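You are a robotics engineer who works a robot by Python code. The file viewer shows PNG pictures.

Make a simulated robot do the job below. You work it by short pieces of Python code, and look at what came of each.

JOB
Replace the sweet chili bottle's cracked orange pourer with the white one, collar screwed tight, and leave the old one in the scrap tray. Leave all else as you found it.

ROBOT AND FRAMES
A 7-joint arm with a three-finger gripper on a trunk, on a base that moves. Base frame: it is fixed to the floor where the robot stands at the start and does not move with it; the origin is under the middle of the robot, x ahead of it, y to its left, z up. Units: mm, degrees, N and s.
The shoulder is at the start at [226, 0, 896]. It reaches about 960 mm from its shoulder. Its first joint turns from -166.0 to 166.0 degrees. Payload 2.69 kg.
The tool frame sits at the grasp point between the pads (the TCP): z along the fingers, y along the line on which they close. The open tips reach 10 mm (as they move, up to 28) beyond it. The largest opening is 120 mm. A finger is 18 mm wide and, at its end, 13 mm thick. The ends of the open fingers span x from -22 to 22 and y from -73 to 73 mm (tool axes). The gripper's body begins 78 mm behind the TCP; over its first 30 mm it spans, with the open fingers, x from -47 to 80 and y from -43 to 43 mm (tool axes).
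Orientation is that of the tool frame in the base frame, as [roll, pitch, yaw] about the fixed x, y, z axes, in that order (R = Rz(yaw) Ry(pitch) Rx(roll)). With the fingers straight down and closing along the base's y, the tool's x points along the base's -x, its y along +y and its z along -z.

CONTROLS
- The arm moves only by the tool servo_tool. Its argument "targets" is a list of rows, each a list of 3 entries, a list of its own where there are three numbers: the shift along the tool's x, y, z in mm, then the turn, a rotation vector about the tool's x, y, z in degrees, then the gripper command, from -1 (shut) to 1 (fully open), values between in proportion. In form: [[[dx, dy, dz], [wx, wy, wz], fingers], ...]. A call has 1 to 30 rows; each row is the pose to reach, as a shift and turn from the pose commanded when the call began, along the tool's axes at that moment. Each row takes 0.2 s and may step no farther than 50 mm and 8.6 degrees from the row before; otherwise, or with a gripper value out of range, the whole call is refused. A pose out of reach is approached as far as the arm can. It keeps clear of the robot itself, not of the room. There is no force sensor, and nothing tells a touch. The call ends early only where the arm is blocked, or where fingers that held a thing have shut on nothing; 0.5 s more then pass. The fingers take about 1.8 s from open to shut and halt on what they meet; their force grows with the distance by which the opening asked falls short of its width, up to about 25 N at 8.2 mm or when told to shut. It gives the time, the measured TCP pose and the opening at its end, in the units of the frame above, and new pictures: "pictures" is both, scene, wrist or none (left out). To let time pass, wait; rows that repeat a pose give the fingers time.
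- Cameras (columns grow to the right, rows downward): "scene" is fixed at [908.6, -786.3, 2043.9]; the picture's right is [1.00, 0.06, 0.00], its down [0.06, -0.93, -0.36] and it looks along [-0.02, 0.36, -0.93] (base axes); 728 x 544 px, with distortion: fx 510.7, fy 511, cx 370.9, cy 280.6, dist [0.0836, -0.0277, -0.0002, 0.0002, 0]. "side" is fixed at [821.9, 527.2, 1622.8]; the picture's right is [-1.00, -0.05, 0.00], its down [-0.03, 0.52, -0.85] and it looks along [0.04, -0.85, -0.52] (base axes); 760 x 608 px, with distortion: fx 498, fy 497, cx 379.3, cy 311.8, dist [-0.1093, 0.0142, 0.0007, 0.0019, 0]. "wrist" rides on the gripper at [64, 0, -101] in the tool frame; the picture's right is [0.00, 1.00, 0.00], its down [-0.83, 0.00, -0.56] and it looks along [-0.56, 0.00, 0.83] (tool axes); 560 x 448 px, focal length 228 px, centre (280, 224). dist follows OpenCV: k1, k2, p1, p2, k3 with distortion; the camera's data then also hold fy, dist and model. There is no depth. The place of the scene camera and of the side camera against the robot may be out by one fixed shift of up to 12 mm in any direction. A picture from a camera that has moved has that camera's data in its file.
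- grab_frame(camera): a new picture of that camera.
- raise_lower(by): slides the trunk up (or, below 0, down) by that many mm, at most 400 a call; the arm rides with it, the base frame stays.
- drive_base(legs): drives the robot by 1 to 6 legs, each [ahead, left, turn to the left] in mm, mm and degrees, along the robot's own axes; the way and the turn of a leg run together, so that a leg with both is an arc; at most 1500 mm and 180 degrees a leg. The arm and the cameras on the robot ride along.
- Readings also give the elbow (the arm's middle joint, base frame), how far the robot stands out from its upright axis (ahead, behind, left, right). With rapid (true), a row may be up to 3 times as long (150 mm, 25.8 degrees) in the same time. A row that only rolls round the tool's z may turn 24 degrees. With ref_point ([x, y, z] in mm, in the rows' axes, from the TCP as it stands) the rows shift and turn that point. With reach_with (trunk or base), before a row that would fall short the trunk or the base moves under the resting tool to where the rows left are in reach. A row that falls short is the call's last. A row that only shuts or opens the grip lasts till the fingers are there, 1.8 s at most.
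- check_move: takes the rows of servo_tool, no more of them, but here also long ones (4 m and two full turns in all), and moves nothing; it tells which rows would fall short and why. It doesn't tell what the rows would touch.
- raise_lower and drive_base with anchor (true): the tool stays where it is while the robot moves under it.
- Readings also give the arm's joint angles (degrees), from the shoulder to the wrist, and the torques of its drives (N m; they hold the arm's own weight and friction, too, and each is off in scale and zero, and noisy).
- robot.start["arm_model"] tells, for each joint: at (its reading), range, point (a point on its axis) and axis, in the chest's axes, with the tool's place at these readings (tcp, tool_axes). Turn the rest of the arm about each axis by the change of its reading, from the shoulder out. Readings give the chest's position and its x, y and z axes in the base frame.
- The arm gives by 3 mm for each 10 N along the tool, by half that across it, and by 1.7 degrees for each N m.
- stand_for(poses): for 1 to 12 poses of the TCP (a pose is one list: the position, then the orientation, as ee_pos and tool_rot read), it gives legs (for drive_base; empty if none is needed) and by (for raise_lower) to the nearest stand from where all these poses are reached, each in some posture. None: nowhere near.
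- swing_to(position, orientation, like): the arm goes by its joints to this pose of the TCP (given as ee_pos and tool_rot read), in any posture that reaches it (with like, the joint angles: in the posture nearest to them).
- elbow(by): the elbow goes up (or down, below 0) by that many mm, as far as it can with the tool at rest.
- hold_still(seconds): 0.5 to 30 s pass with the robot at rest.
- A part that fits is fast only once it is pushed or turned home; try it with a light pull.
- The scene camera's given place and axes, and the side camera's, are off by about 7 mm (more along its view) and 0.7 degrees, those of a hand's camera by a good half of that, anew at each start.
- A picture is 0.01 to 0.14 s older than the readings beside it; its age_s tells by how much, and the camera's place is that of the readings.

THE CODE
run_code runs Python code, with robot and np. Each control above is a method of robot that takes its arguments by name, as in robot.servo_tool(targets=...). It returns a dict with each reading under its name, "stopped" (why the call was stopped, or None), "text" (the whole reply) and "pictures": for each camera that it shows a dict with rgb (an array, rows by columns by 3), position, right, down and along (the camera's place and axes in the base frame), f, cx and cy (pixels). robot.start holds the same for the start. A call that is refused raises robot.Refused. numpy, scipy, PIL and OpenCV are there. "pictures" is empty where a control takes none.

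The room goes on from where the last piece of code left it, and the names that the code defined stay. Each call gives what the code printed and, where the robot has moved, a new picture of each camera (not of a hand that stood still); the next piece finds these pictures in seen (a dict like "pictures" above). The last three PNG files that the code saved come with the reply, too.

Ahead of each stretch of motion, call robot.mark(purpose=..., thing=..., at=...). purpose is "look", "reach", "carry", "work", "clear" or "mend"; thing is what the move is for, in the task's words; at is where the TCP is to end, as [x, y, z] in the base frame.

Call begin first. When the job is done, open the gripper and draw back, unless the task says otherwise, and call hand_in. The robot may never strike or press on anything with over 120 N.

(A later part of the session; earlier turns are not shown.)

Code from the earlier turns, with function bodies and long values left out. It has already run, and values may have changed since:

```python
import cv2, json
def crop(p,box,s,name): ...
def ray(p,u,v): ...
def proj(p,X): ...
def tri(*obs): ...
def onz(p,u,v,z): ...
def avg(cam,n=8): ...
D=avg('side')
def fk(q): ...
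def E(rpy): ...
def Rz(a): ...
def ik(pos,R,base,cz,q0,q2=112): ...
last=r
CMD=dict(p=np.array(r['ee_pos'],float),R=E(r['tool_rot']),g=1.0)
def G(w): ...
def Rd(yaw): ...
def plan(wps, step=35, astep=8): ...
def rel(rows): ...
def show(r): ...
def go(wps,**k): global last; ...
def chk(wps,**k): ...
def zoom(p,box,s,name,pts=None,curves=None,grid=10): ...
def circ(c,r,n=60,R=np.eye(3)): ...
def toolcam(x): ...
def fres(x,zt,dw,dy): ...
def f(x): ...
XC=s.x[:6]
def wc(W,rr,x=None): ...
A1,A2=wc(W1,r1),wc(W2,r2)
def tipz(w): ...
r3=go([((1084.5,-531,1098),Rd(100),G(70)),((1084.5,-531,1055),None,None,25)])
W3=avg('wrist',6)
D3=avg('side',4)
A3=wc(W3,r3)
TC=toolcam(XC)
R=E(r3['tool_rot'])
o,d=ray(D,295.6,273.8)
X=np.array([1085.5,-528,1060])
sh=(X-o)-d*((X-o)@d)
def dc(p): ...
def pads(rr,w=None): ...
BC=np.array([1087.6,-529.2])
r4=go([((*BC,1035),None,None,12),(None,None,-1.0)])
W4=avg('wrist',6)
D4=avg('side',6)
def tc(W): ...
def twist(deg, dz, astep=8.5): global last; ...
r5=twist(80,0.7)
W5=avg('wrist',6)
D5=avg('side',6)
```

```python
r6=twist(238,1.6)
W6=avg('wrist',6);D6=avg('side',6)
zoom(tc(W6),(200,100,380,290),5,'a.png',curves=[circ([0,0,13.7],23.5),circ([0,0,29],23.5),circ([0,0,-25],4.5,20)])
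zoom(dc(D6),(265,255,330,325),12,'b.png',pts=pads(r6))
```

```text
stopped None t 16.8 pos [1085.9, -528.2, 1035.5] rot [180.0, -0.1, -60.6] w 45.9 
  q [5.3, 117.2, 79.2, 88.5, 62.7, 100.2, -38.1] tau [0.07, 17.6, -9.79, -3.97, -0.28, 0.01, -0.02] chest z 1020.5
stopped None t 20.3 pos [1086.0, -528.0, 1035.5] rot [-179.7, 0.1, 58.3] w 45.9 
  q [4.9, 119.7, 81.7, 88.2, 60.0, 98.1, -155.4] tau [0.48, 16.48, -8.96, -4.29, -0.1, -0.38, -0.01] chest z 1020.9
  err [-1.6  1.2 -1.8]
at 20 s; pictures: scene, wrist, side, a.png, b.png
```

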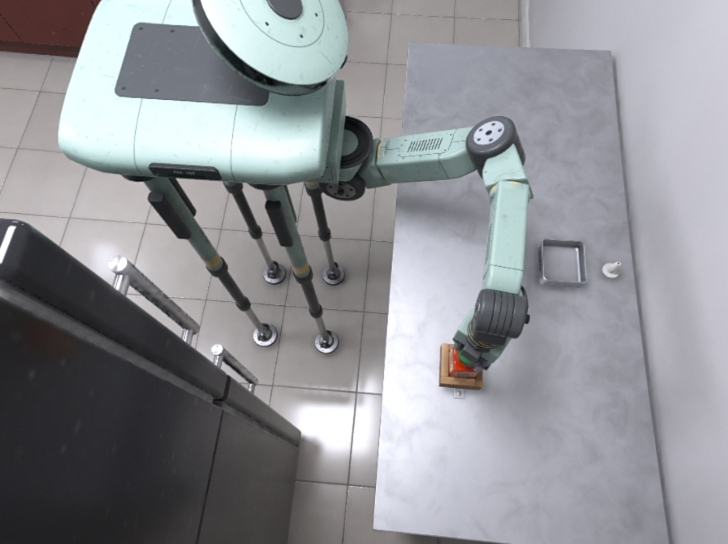

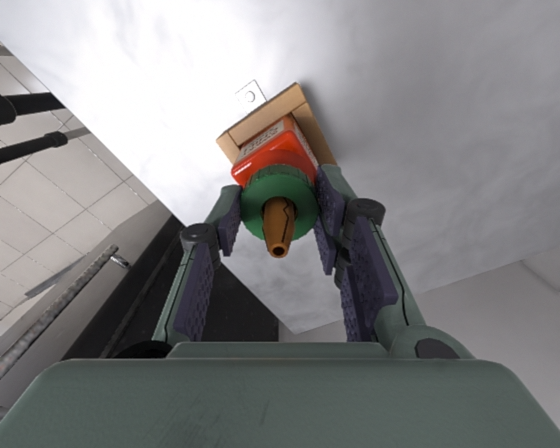

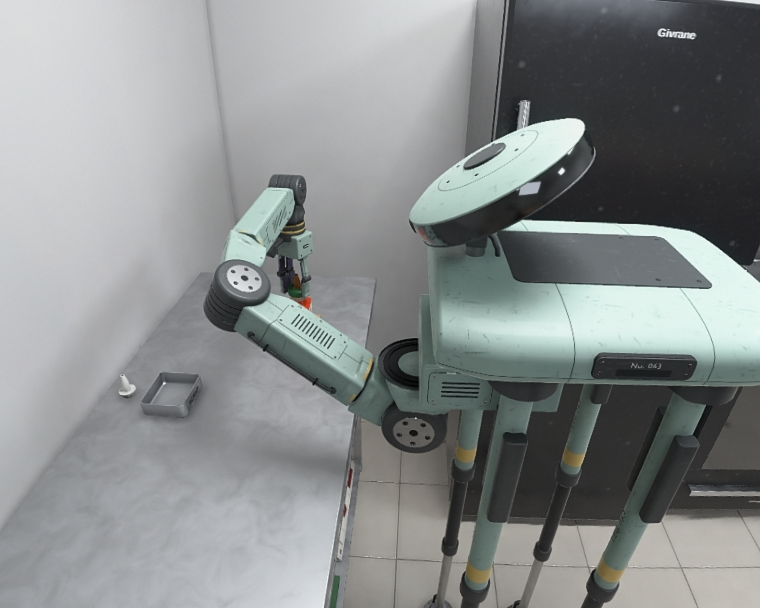

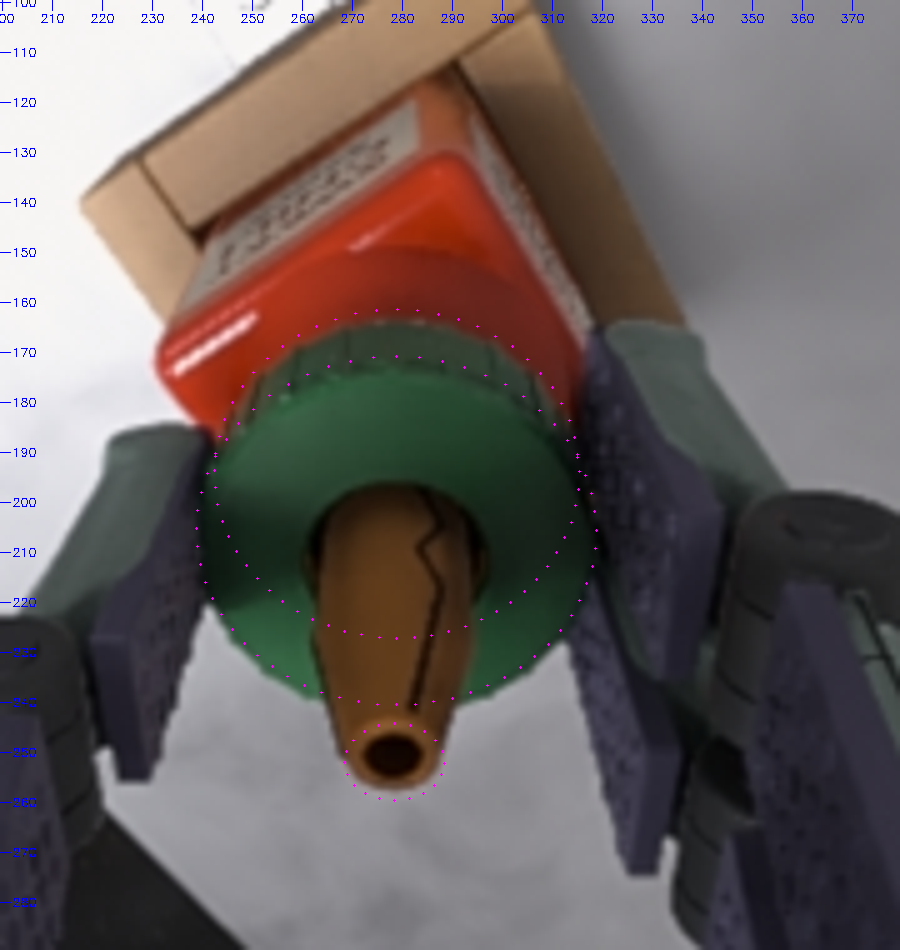

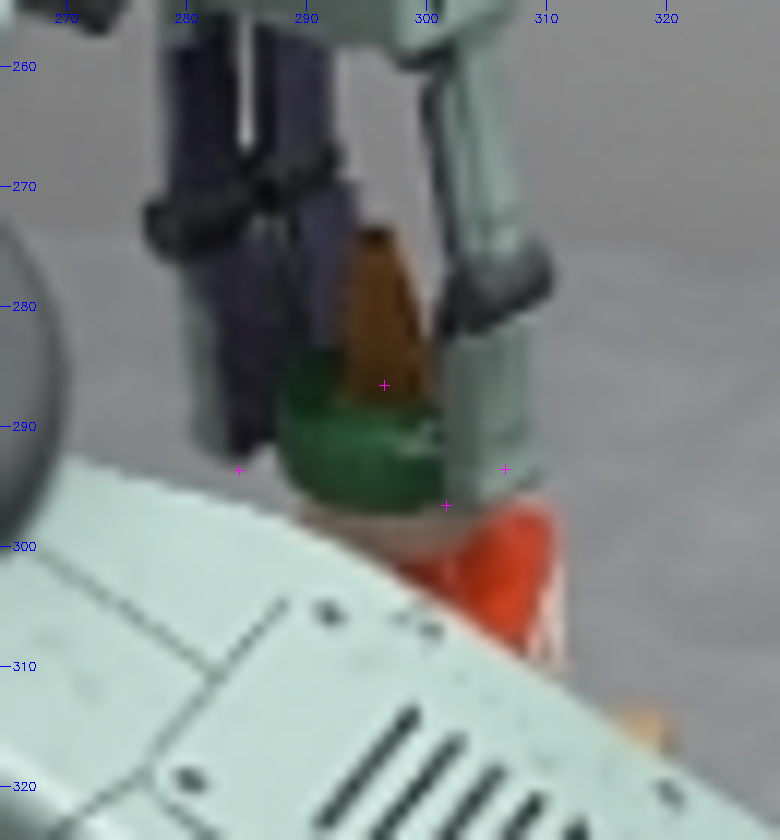

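```python
def hole(W,u,v,r=8):
    im=W['rgb'].astype(float)[...,0];u0,v0=int(round(u)),int(round(v))
    sub=cv2.resize(im[v0-r:v0+r+1,u0-r:u0+r+1],None,fx=8,fy=8,interpolation=cv2.INTER_CUBIC)
    c=sub.shape[0]//2;lo=sub[c-8:c+8,c-8:c+8].mean();hi=np.percentile(sub,60)
    n,lab,stt,cen=cv2.connectedComponentsWithStats((sub<(lo+hi)/2).astype(np.uint8))
    k=lab[c,c];return ((cen[k]+.5)/8-.5+[u0-r,v0-r]).round(2),round(stt[k,4]/64,1)
r7=go([(CMD['p']+[0,0,5],None,None,2.5)])
W7=avg('wrist',6);D7=avg('side',6)
for W in (W4,W5,W6,W7): print(hole(W,278,251,10))
zoom(tc(W7),(200,100,380,290),5,'a.png',curves=[circ([0,0,13.7],23.5),circ([0,0,29],23.5),circ([0,0,-25],4.5,20)])
zoom(dc(D7),(265,255,330,325),12,'b.png',pts=pads(r7))
```

```text
stopped None t 20.9 pos [1086.3, -527.9, 1039.2] rot [-179.7, 0.1, 58.1] w 45.9 
  q [5.0, 120.0, 81.6, 87.9, 59.8, 98.4, -155.2] tau [-0.36, 18.16, -10.55, -5.49, 0.11, -0.08, -0.05] chest z 1020.8
  err [-1.3  1.3 -3.1]
(array([278.55, 253.99]), np.float64(85.2))
(array([278.44, 253.49]), np.float64(80.9))
(array([278.17, 250.74]), np.float64(79.6))
(array([278.17, 250.74]), np.float64(79.4))
at 21 s; pictures: scene, wrist, side, a.png, b.png
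```

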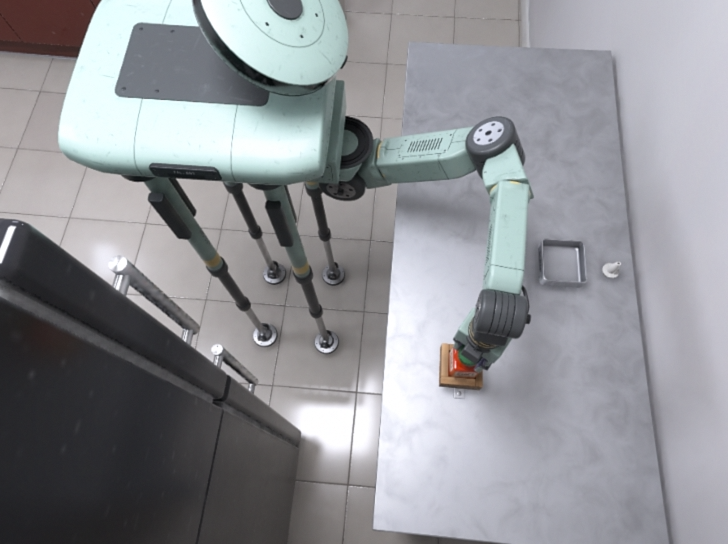

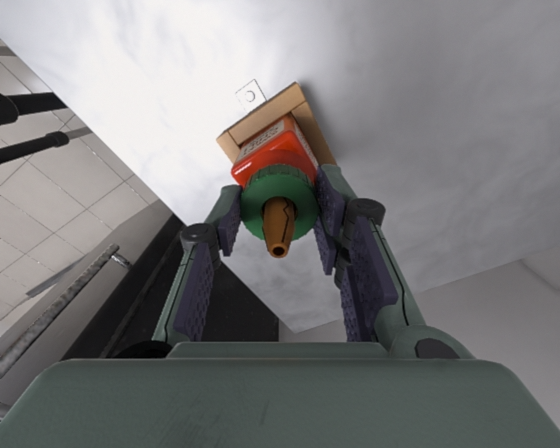

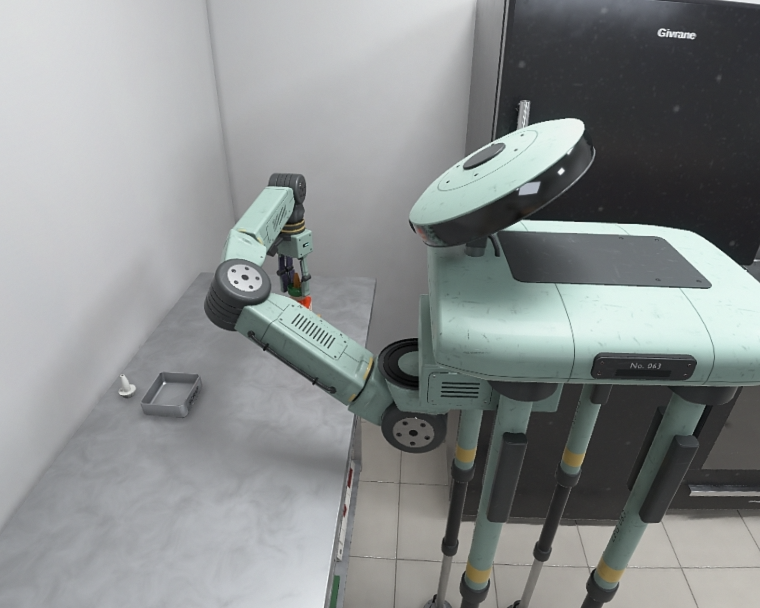

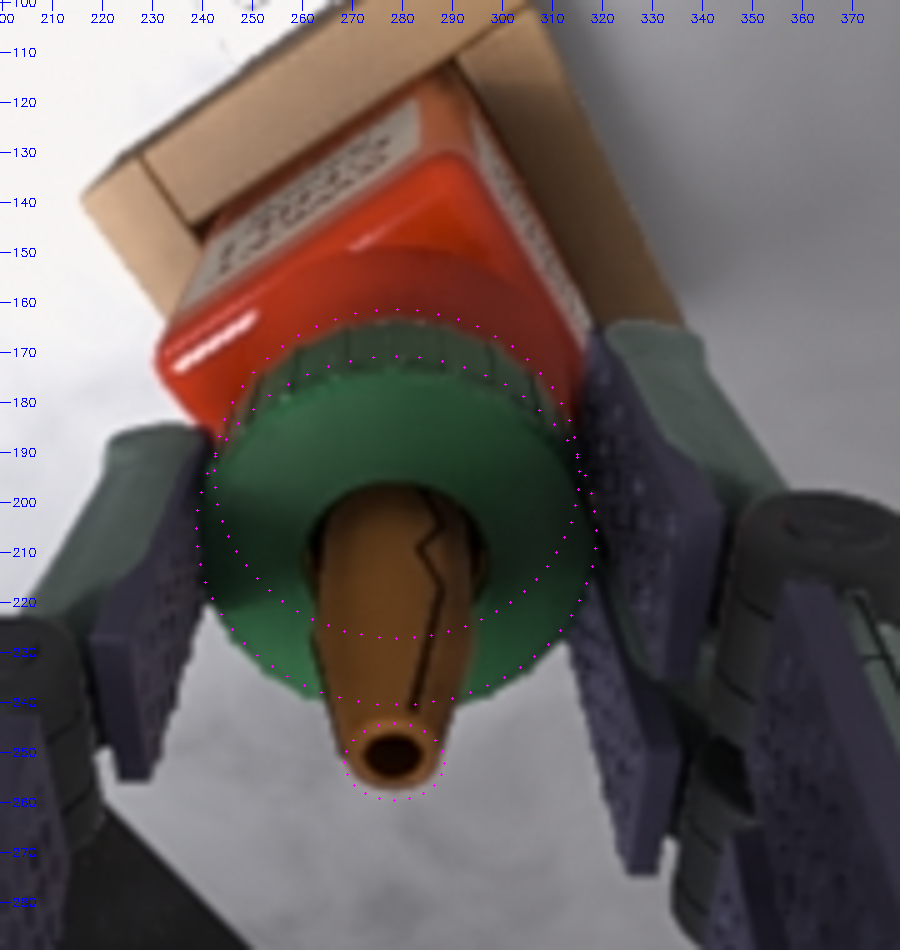

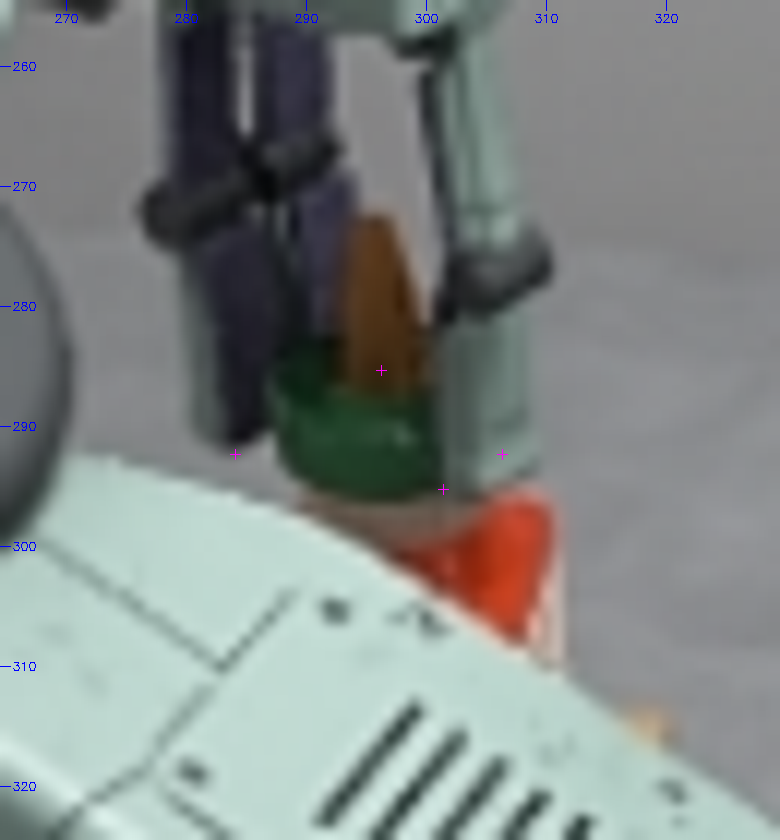

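```python
go([(CMD['p']+[0,0,-4.7],None,None,2.5),(None,None,G(62))])
twist(-318,0,23)
go([(None,None,-1.0)])
W8=avg('wrist',4);print(hole(W8,278,251,10))
twist(159,1.9)
W9=avg('wrist',4);print(hole(W9,278,249,10))
r10=twist(159,1.9)
W10=avg('wrist',4);print(hole(W10,278,247,10));D10=avg('side',4)
zoom(tc(W10),(200,100,380,290),5,'a.png',curves=[circ([0,0,13.7],23.5),circ([0,0,29],23.5),circ([0,0,-25],4.5,20)])
zoom(dc(D10),(265,255,330,325),12,'b.png',pts=pads(r10))
```

```text
stopped None t 22.0 pos [1086.6, -527.8, 1038.8] rot [-179.8, 0.1, 58.1] w 61.3 
  q [4.7, 119.8, 81.7, 88.4, 59.9, 98.1, -155.3] tau [-0.45, 16.26, -8.81, -4.38, 0.0, -0.03, -0.05] chest z 1021.0
  err [-1.   1.4  1.2]
stopped None t 23.9 pos [1086.0, -528.4, 1038.6] rot [180.0, 0.1, -101.2] w 61.3 
  q [8.0, 108.9, 71.0, 88.0, 70.7, 108.8, -1.0] tau [-0.3, 17.84, -9.17, -2.92, -0.03, 0.05, -0.04] chest z 1020.2
stopped None t 25.7 pos [1085.7, -528.3, 1038.3] rot [-179.8, 0.0, 100.0] w 61.3 
  q [8.2, 107.5, 69.6, 88.4, 71.8, 109.8, 157.4] tau [-0.25, 17.62, -9.3, -2.77, -0.11, 0.08, -0.07] chest z 1020.2
  err [-1.9  0.9  0.7]
stopped None t 26.8 pos [1085.7, -528.3, 1038.2] rot [-179.8, 0.0, 100.0] w 46.1 
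  q [8.1, 107.5, 69.6, 88.4, 71.8, 109.8, 157.3] tau [-0.52, 17.51, -9.29, -2.43, -0.04, -0.04, -0.02] chest z 1020.2
  err [-1.9  0.9  0.6]
(array([279.46, 248.29]), np.float64(90.0))
stopped None t 31.0 pos [1085.5, -529.0, 1039.7] rot [-179.6, -0.1, -100.6] w 46.1 
  q [5.5, 117.4, 78.8, 88.2, 62.8, 100.7, 1.9] tau [-1.32, 17.27, -9.8, -4.08, -0.12, 0.14, -0.05] chest z 1020.4
  err [-2.1  0.2  0.2]
(array([279.01, 246.53]), np.float64(87.6))
stopped None t 35.2 pos [1086.6, -527.7, 1040.9] rot [-179.8, -0.2, 58.0] w 46.1 
  q [5.3, 118.5, 79.8, 87.8, 61.3, 100.2, -156.0] tau [-0.49, 17.61, -9.72, -5.29, 0.37, 0.05, 0.02] chest z 1020.6
  err [-1.   1.5 -0.5]
(array([279.08, 244.48]), np.float64(83.1))
at 35 s; pictures: scene, wrist, side, a.png, b.png
```

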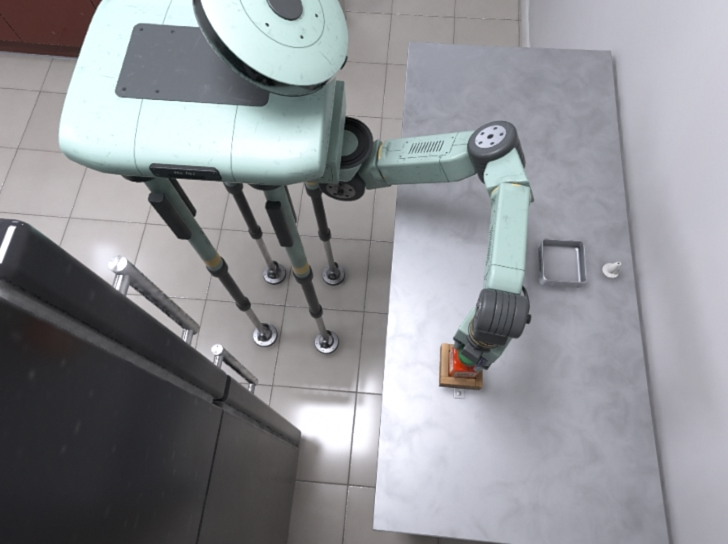

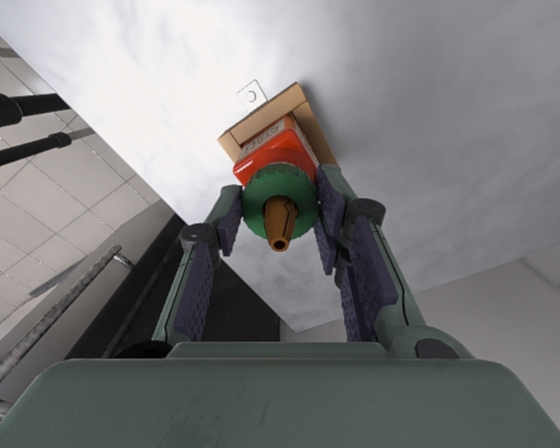

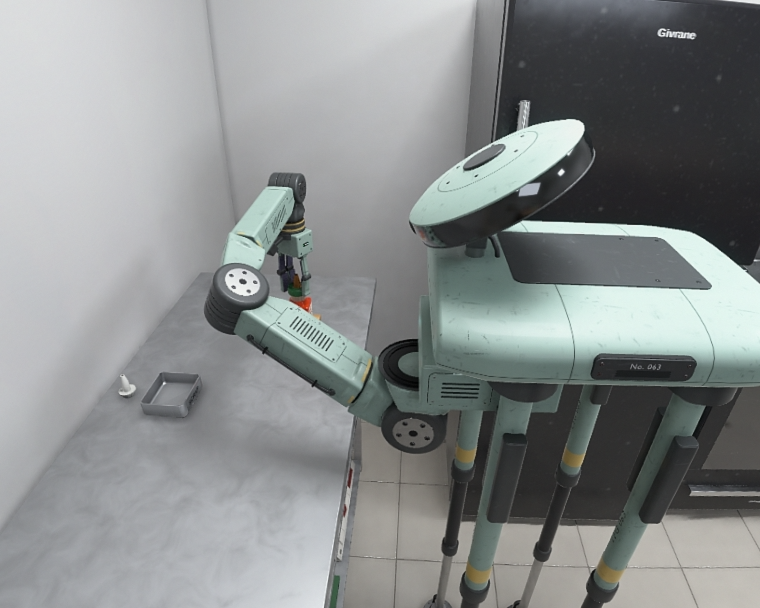

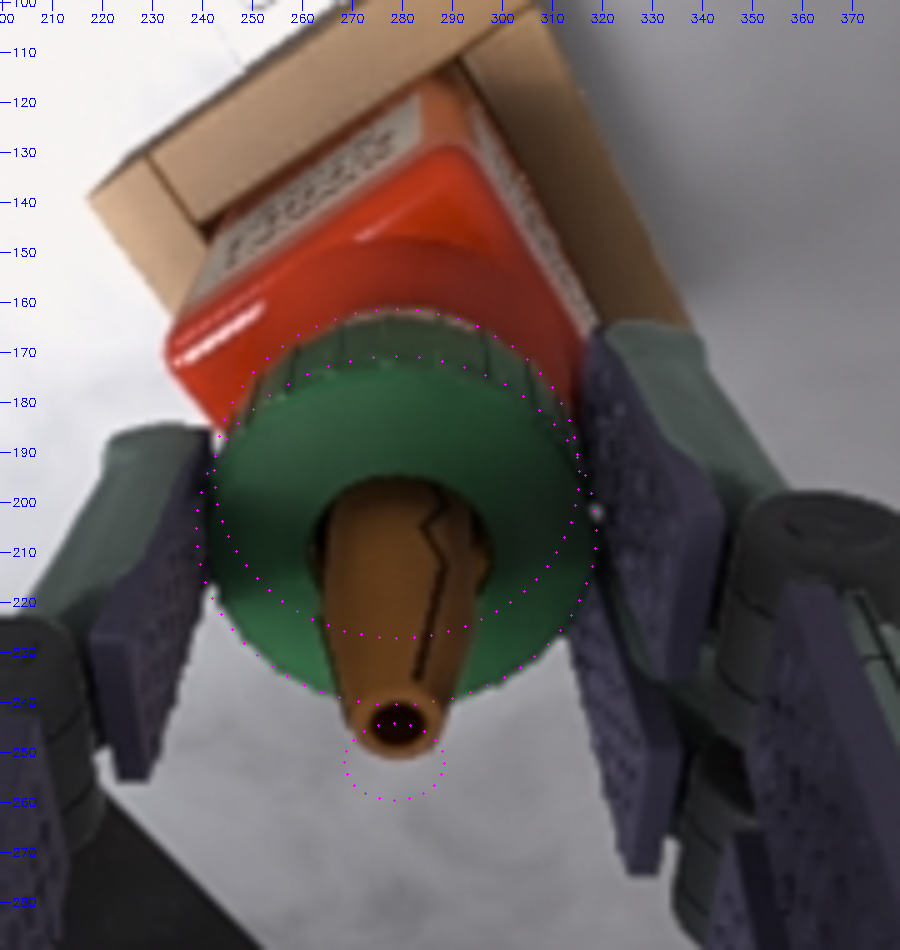

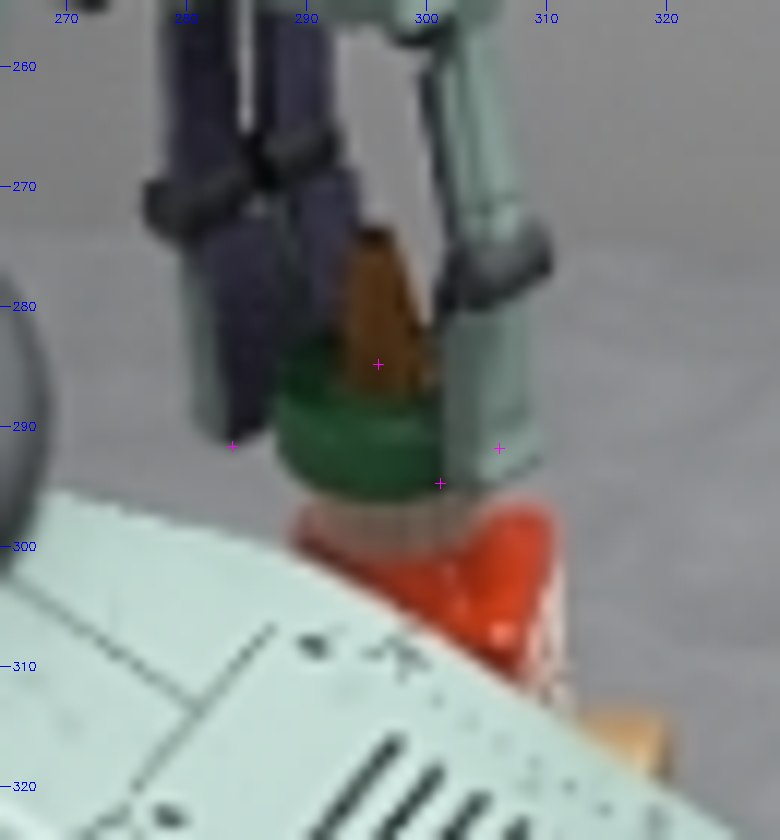

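```python
Z10=CMD['p'][2]
r11=go([(CMD['p']+[0,0,4],None,None,2.0)])
W11=avg('wrist',4);print(hole(W11,279,242,10))
zoom(tc(W11),(200,100,380,290),5,'a.png')
```

```text
stopped None t 36.0 pos [1085.6, -527.6, 1043.9] rot [-179.9, -0.3, 57.9] w 46.1 
  q [5.3, 118.8, 79.6, 87.6, 61.2, 100.4, -155.9] tau [-1.26, 17.88, -10.7, -4.91, 0.23, -0.02, -0.03] chest z 1020.6
  err [-2.   1.6 -1.5]
(array([279.07, 244.31]), np.float64(70.7))
at 36 s; pictures: scene, wrist, side, a.png
```

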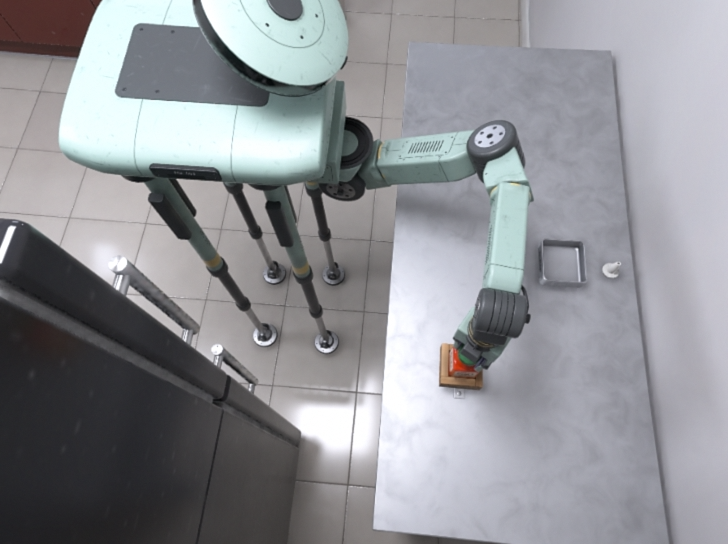

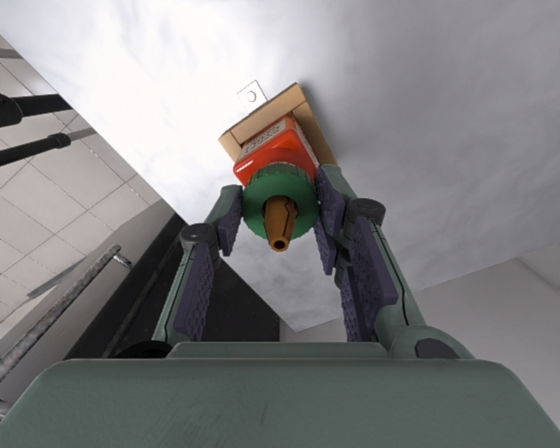

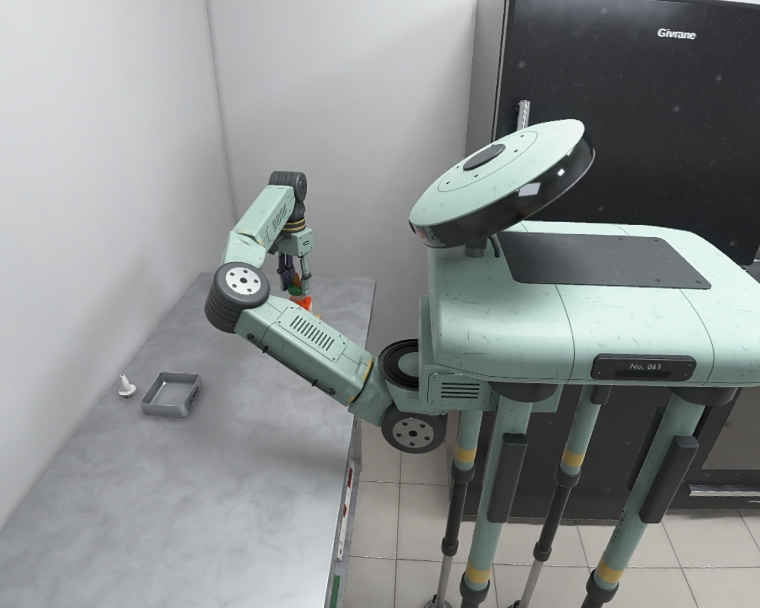

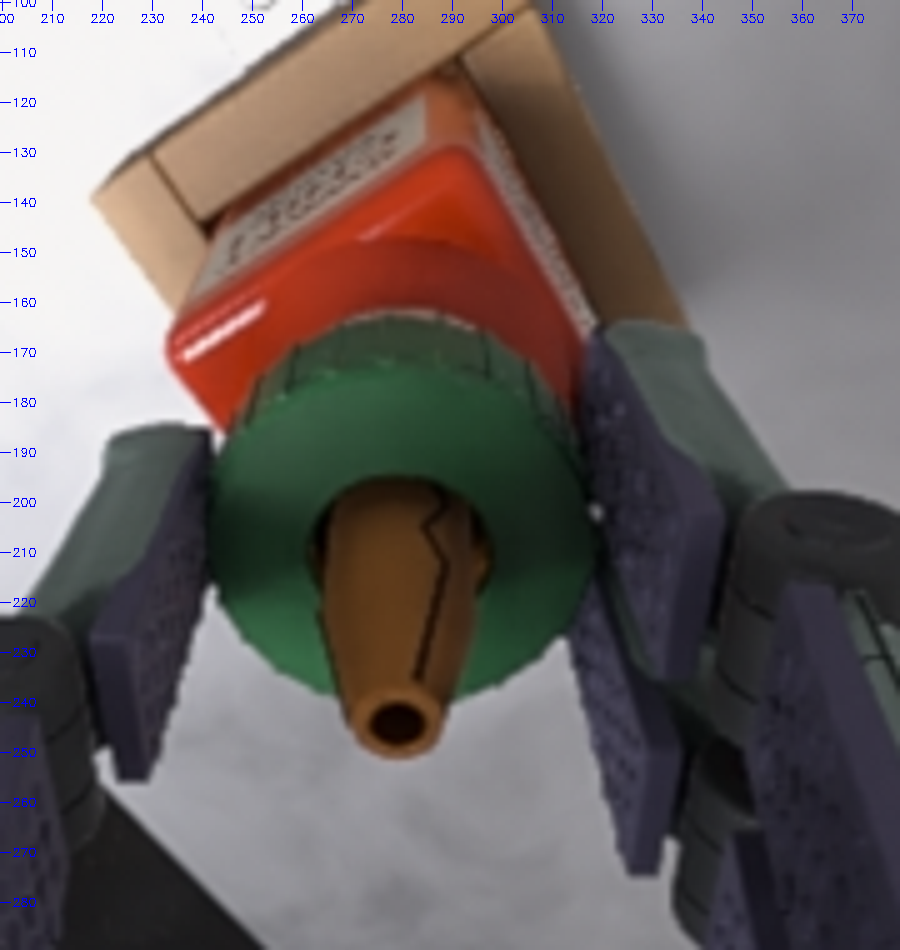

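```python
go([(CMD['p']+[0,0,-5.3],None,None,2.7),(None,None,G(62))])
twist(-318,0,23)
go([(None,None,-1.0)])
W12=avg('wrist',4);print(hole(W12,279,245,10))
r13=twist(159,2.8)
W13=avg('wrist',4);print(hole(W13,279,242,10));D13=avg('side',6)
zoom(tc(W13),(200,100,380,290),5,'a.png',curves=[circ([0,0,13.7],23.5),circ([0,0,29],23.5),circ([0,0,-25],4.5,20)])
zoom(dc(D13),(265,255,330,325),12,'b.png',pts=pads(r13))
```

```text
stopped None t 37.1 pos [1084.4, -528.0, 1040.5] rot [180.0, -0.2, 58.2] w 61.7 
  q [5.3, 118.6, 79.9, 87.9, 61.4, 100.0, -156.2] tau [-0.63, 16.9, -9.03, -4.32, -0.07, 0.01, -0.03] chest z 1020.7
  err [-3.2  1.2  0.4]
stopped None t 39.0 pos [1085.1, -527.9, 1039.8] rot [-179.9, 0.0, -100.9] w 61.7 
  q [7.3, 110.8, 72.6, 88.0, 68.9, 107.0, -0.6] tau [-0.65, 16.47, -9.4, -3.13, -0.06, -0.05, -0.05] chest z 1020.5
stopped None t 40.8 pos [1086.6, -526.6, 1040.7] rot [-179.8, 0.1, 100.0] w 61.7 
  q [8.5, 106.7, 68.5, 88.1, 72.6, 110.9, 157.2] tau [-0.01, 17.97, -9.01, -2.5, -0.03, 0.05, -0.09] chest z 1019.8
  err [-1.   2.6  0.6]
stopped None t 42.0 pos [1086.5, -526.6, 1040.7] rot [-179.8, 0.1, 100.1] w 46.2 
  q [8.5, 106.7, 68.5, 88.1, 72.7, 110.9, 157.1] tau [-0.64, 18.0, -9.12, -2.14, -0.01, -0.07, -0.07] chest z 1019.8
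  err [-1.1  2.6  0.6]
(array([278.71, 246.87]), np.float64(74.3))
stopped None t 46.2 pos [1085.7, -529.7, 1043.1] rot [-179.6, 0.2, -100.6] w 46.2 
  q [6.1, 115.9, 77.1, 87.9, 64.4, 102.5, 1.3] tau [-0.46, 16.88, -8.85, -2.88, -0.62, 0.4, -0.13] chest z 1019.4
  err [-1.9 -0.5  0.2]
(array([277.98, 245.84]), np.float64(79.0))
at 46 s; pictures: scene, wrist, side, a.png, b.png
```

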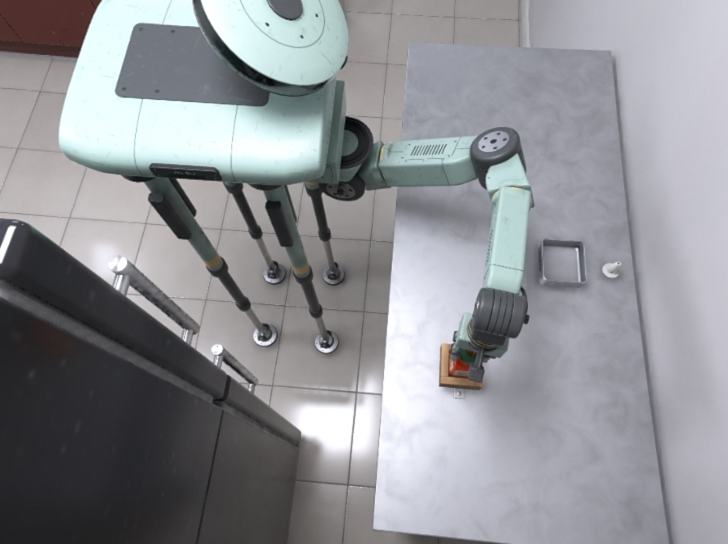

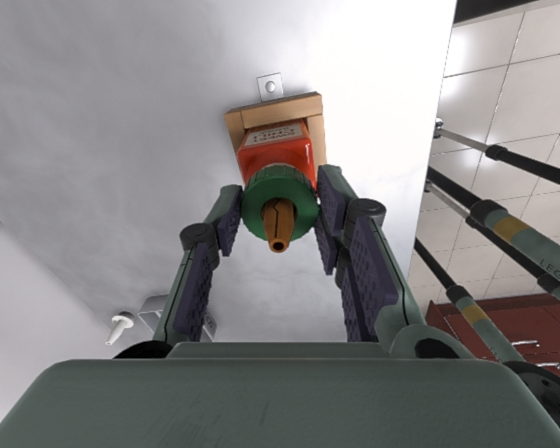

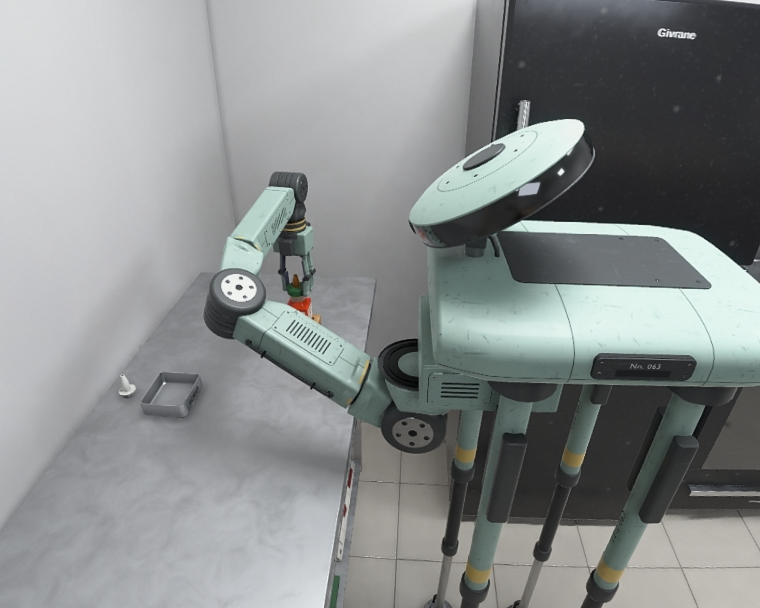

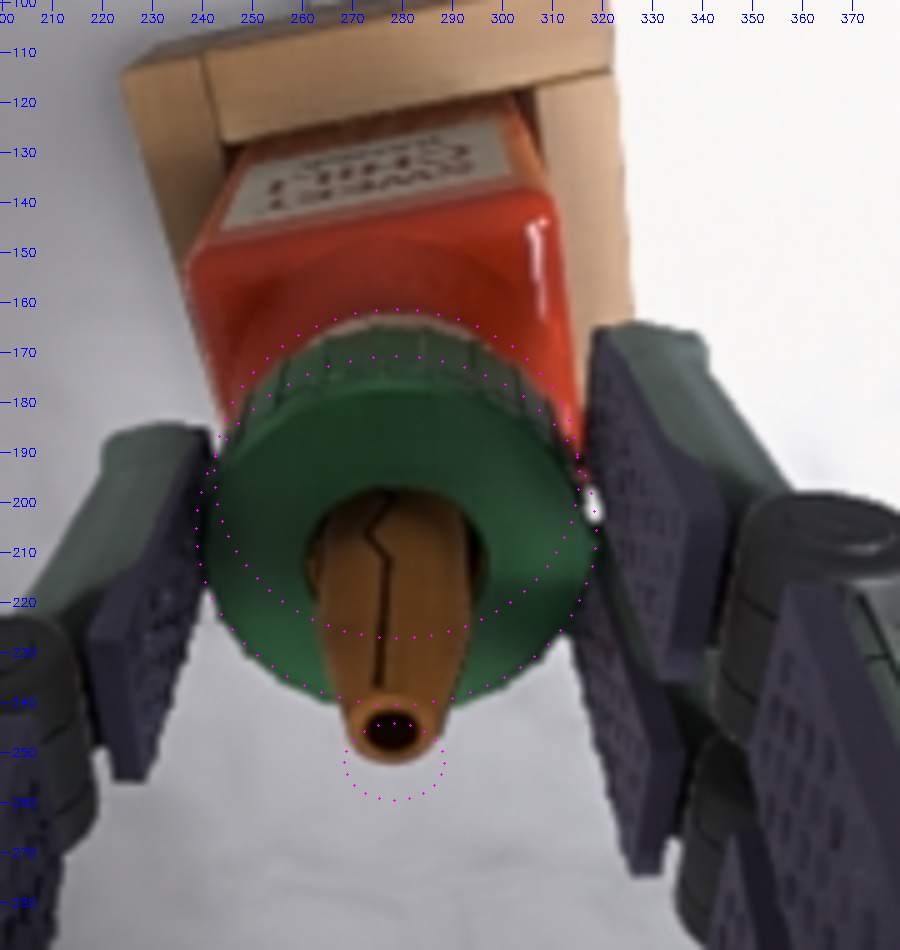

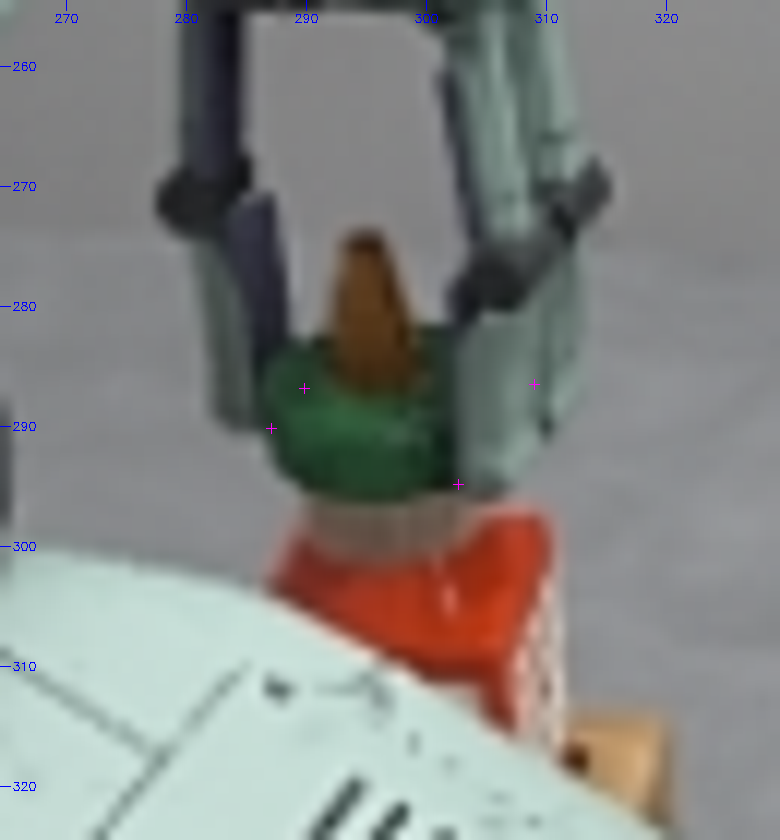

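```python
r14=go([(CMD['p']+[-1,-1,4],Rz(25)@CMD['R'],None,1.5)],astep=8.5)
W14=avg('wrist',4);print(hole(W14,279,242,10));D14=avg('side',6)
zoom(tc(W14),(200,100,380,290),5,'a.png',curves=[circ([0,0,13.7],23.5),circ([0,0,29],23.5),circ([0,0,-25],4.5,20)])
zoom(dc(D14),(265,255,330,325),12,'b.png',pts=pads(r14))
```

```text
stopped None t 47.2 pos [1085.0, -528.4, 1044.6] rot [-179.7, 0.0, -76.0] w 46.2 
  q [6.0, 116.6, 77.6, 87.6, 63.6, 102.3, -23.2] tau [0.08, 18.42, -10.7, -4.51, -0.43, -0.02, -0.11] chest z 1020.0
  err [-1.6  1.8 -2.3]
(array([277.65, 245.74]), np.float64(76.0))
at 47 s; pictures: scene, wrist, side, a.png, b.png
```

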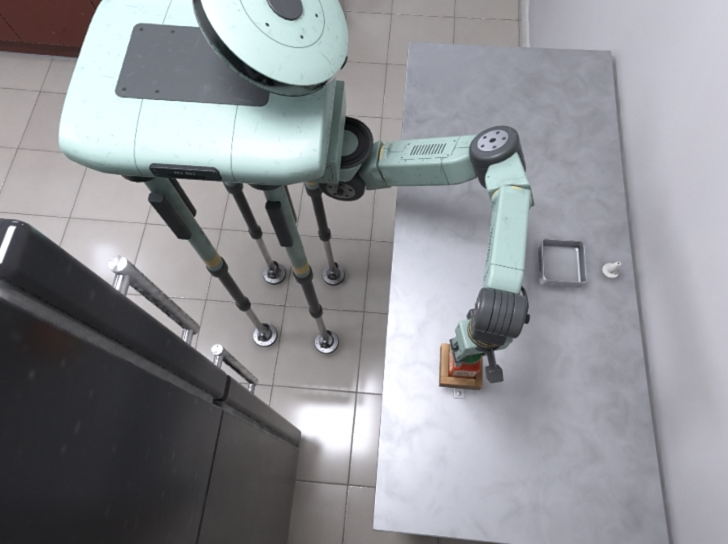

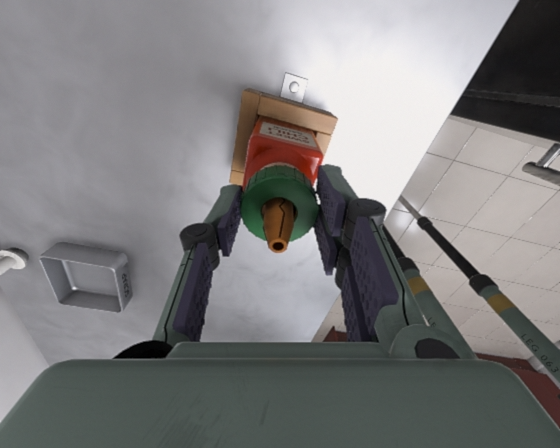

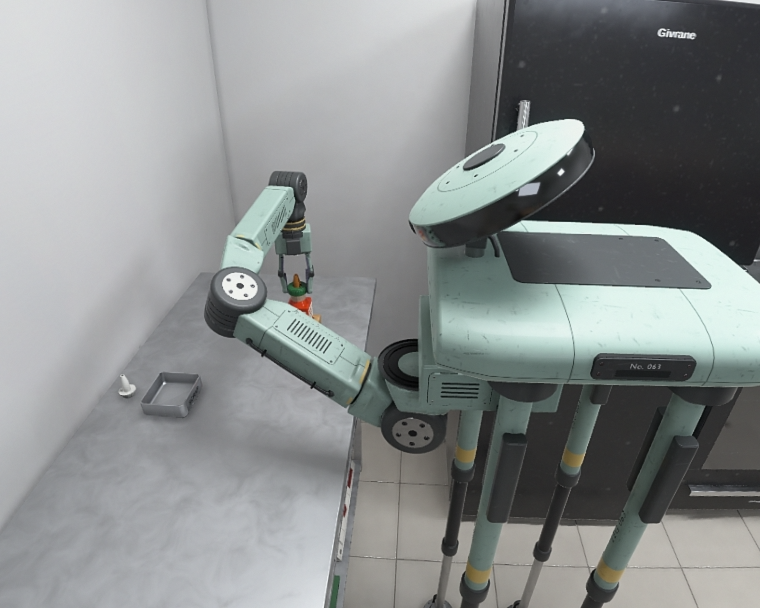

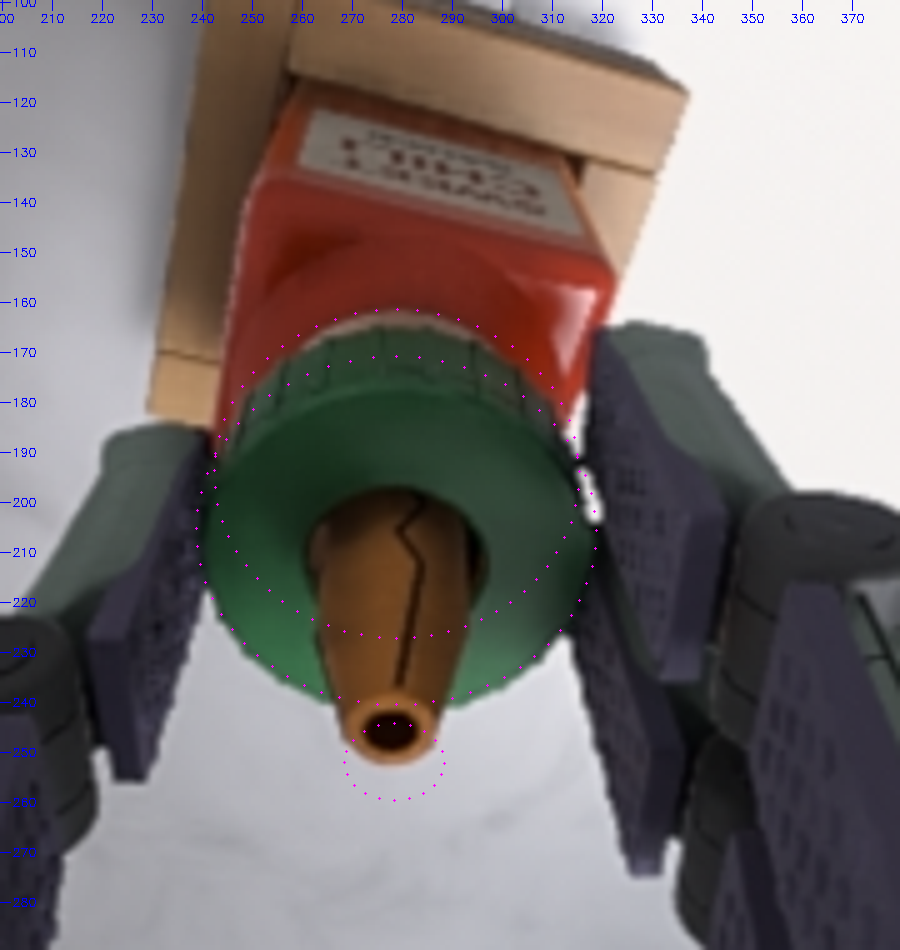

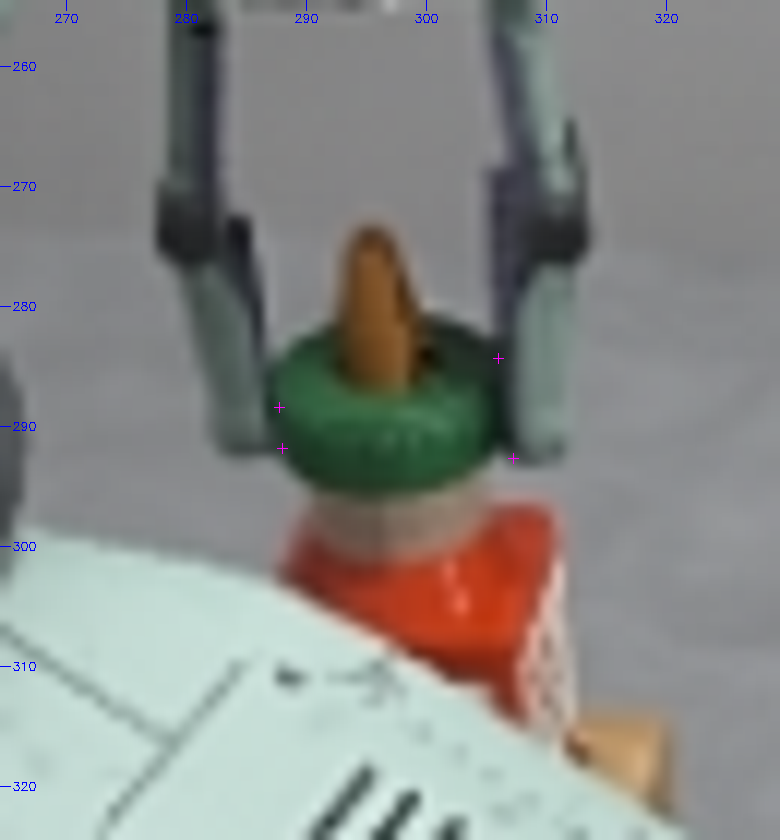

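```python
r15=twist(134,0.5)
W15=avg('wrist',4);print(hole(W15,279,242,10));D15=avg('side',6)
zoom(tc(W15),(200,100,380,290),5,'a.png',curves=[circ([0,0,13.7],23.5),circ([0,0,29],23.5),circ([0,0,-25],4.5,20)])
zoom(dc(D15),(265,255,330,325),12,'b.png',pts=pads(r15))
```

```text
stopped None t 51.0 pos [1085.3, -529.3, 1045.5] rot [-179.8, -0.2, 58.3] w 46.2 
  q [5.9, 117.7, 78.7, 87.1, 62.2, 101.6, -156.7] tau [-1.11, 18.49, -10.37, -4.57, 0.07, -0.11, -0.05] chest z 1021.2
  err [-1.3  0.9 -1.9]
(array([278.52, 244.1 ]), np.float64(67.0))
at 51 s; pictures: scene, wrist, side, a.png, b.png
```

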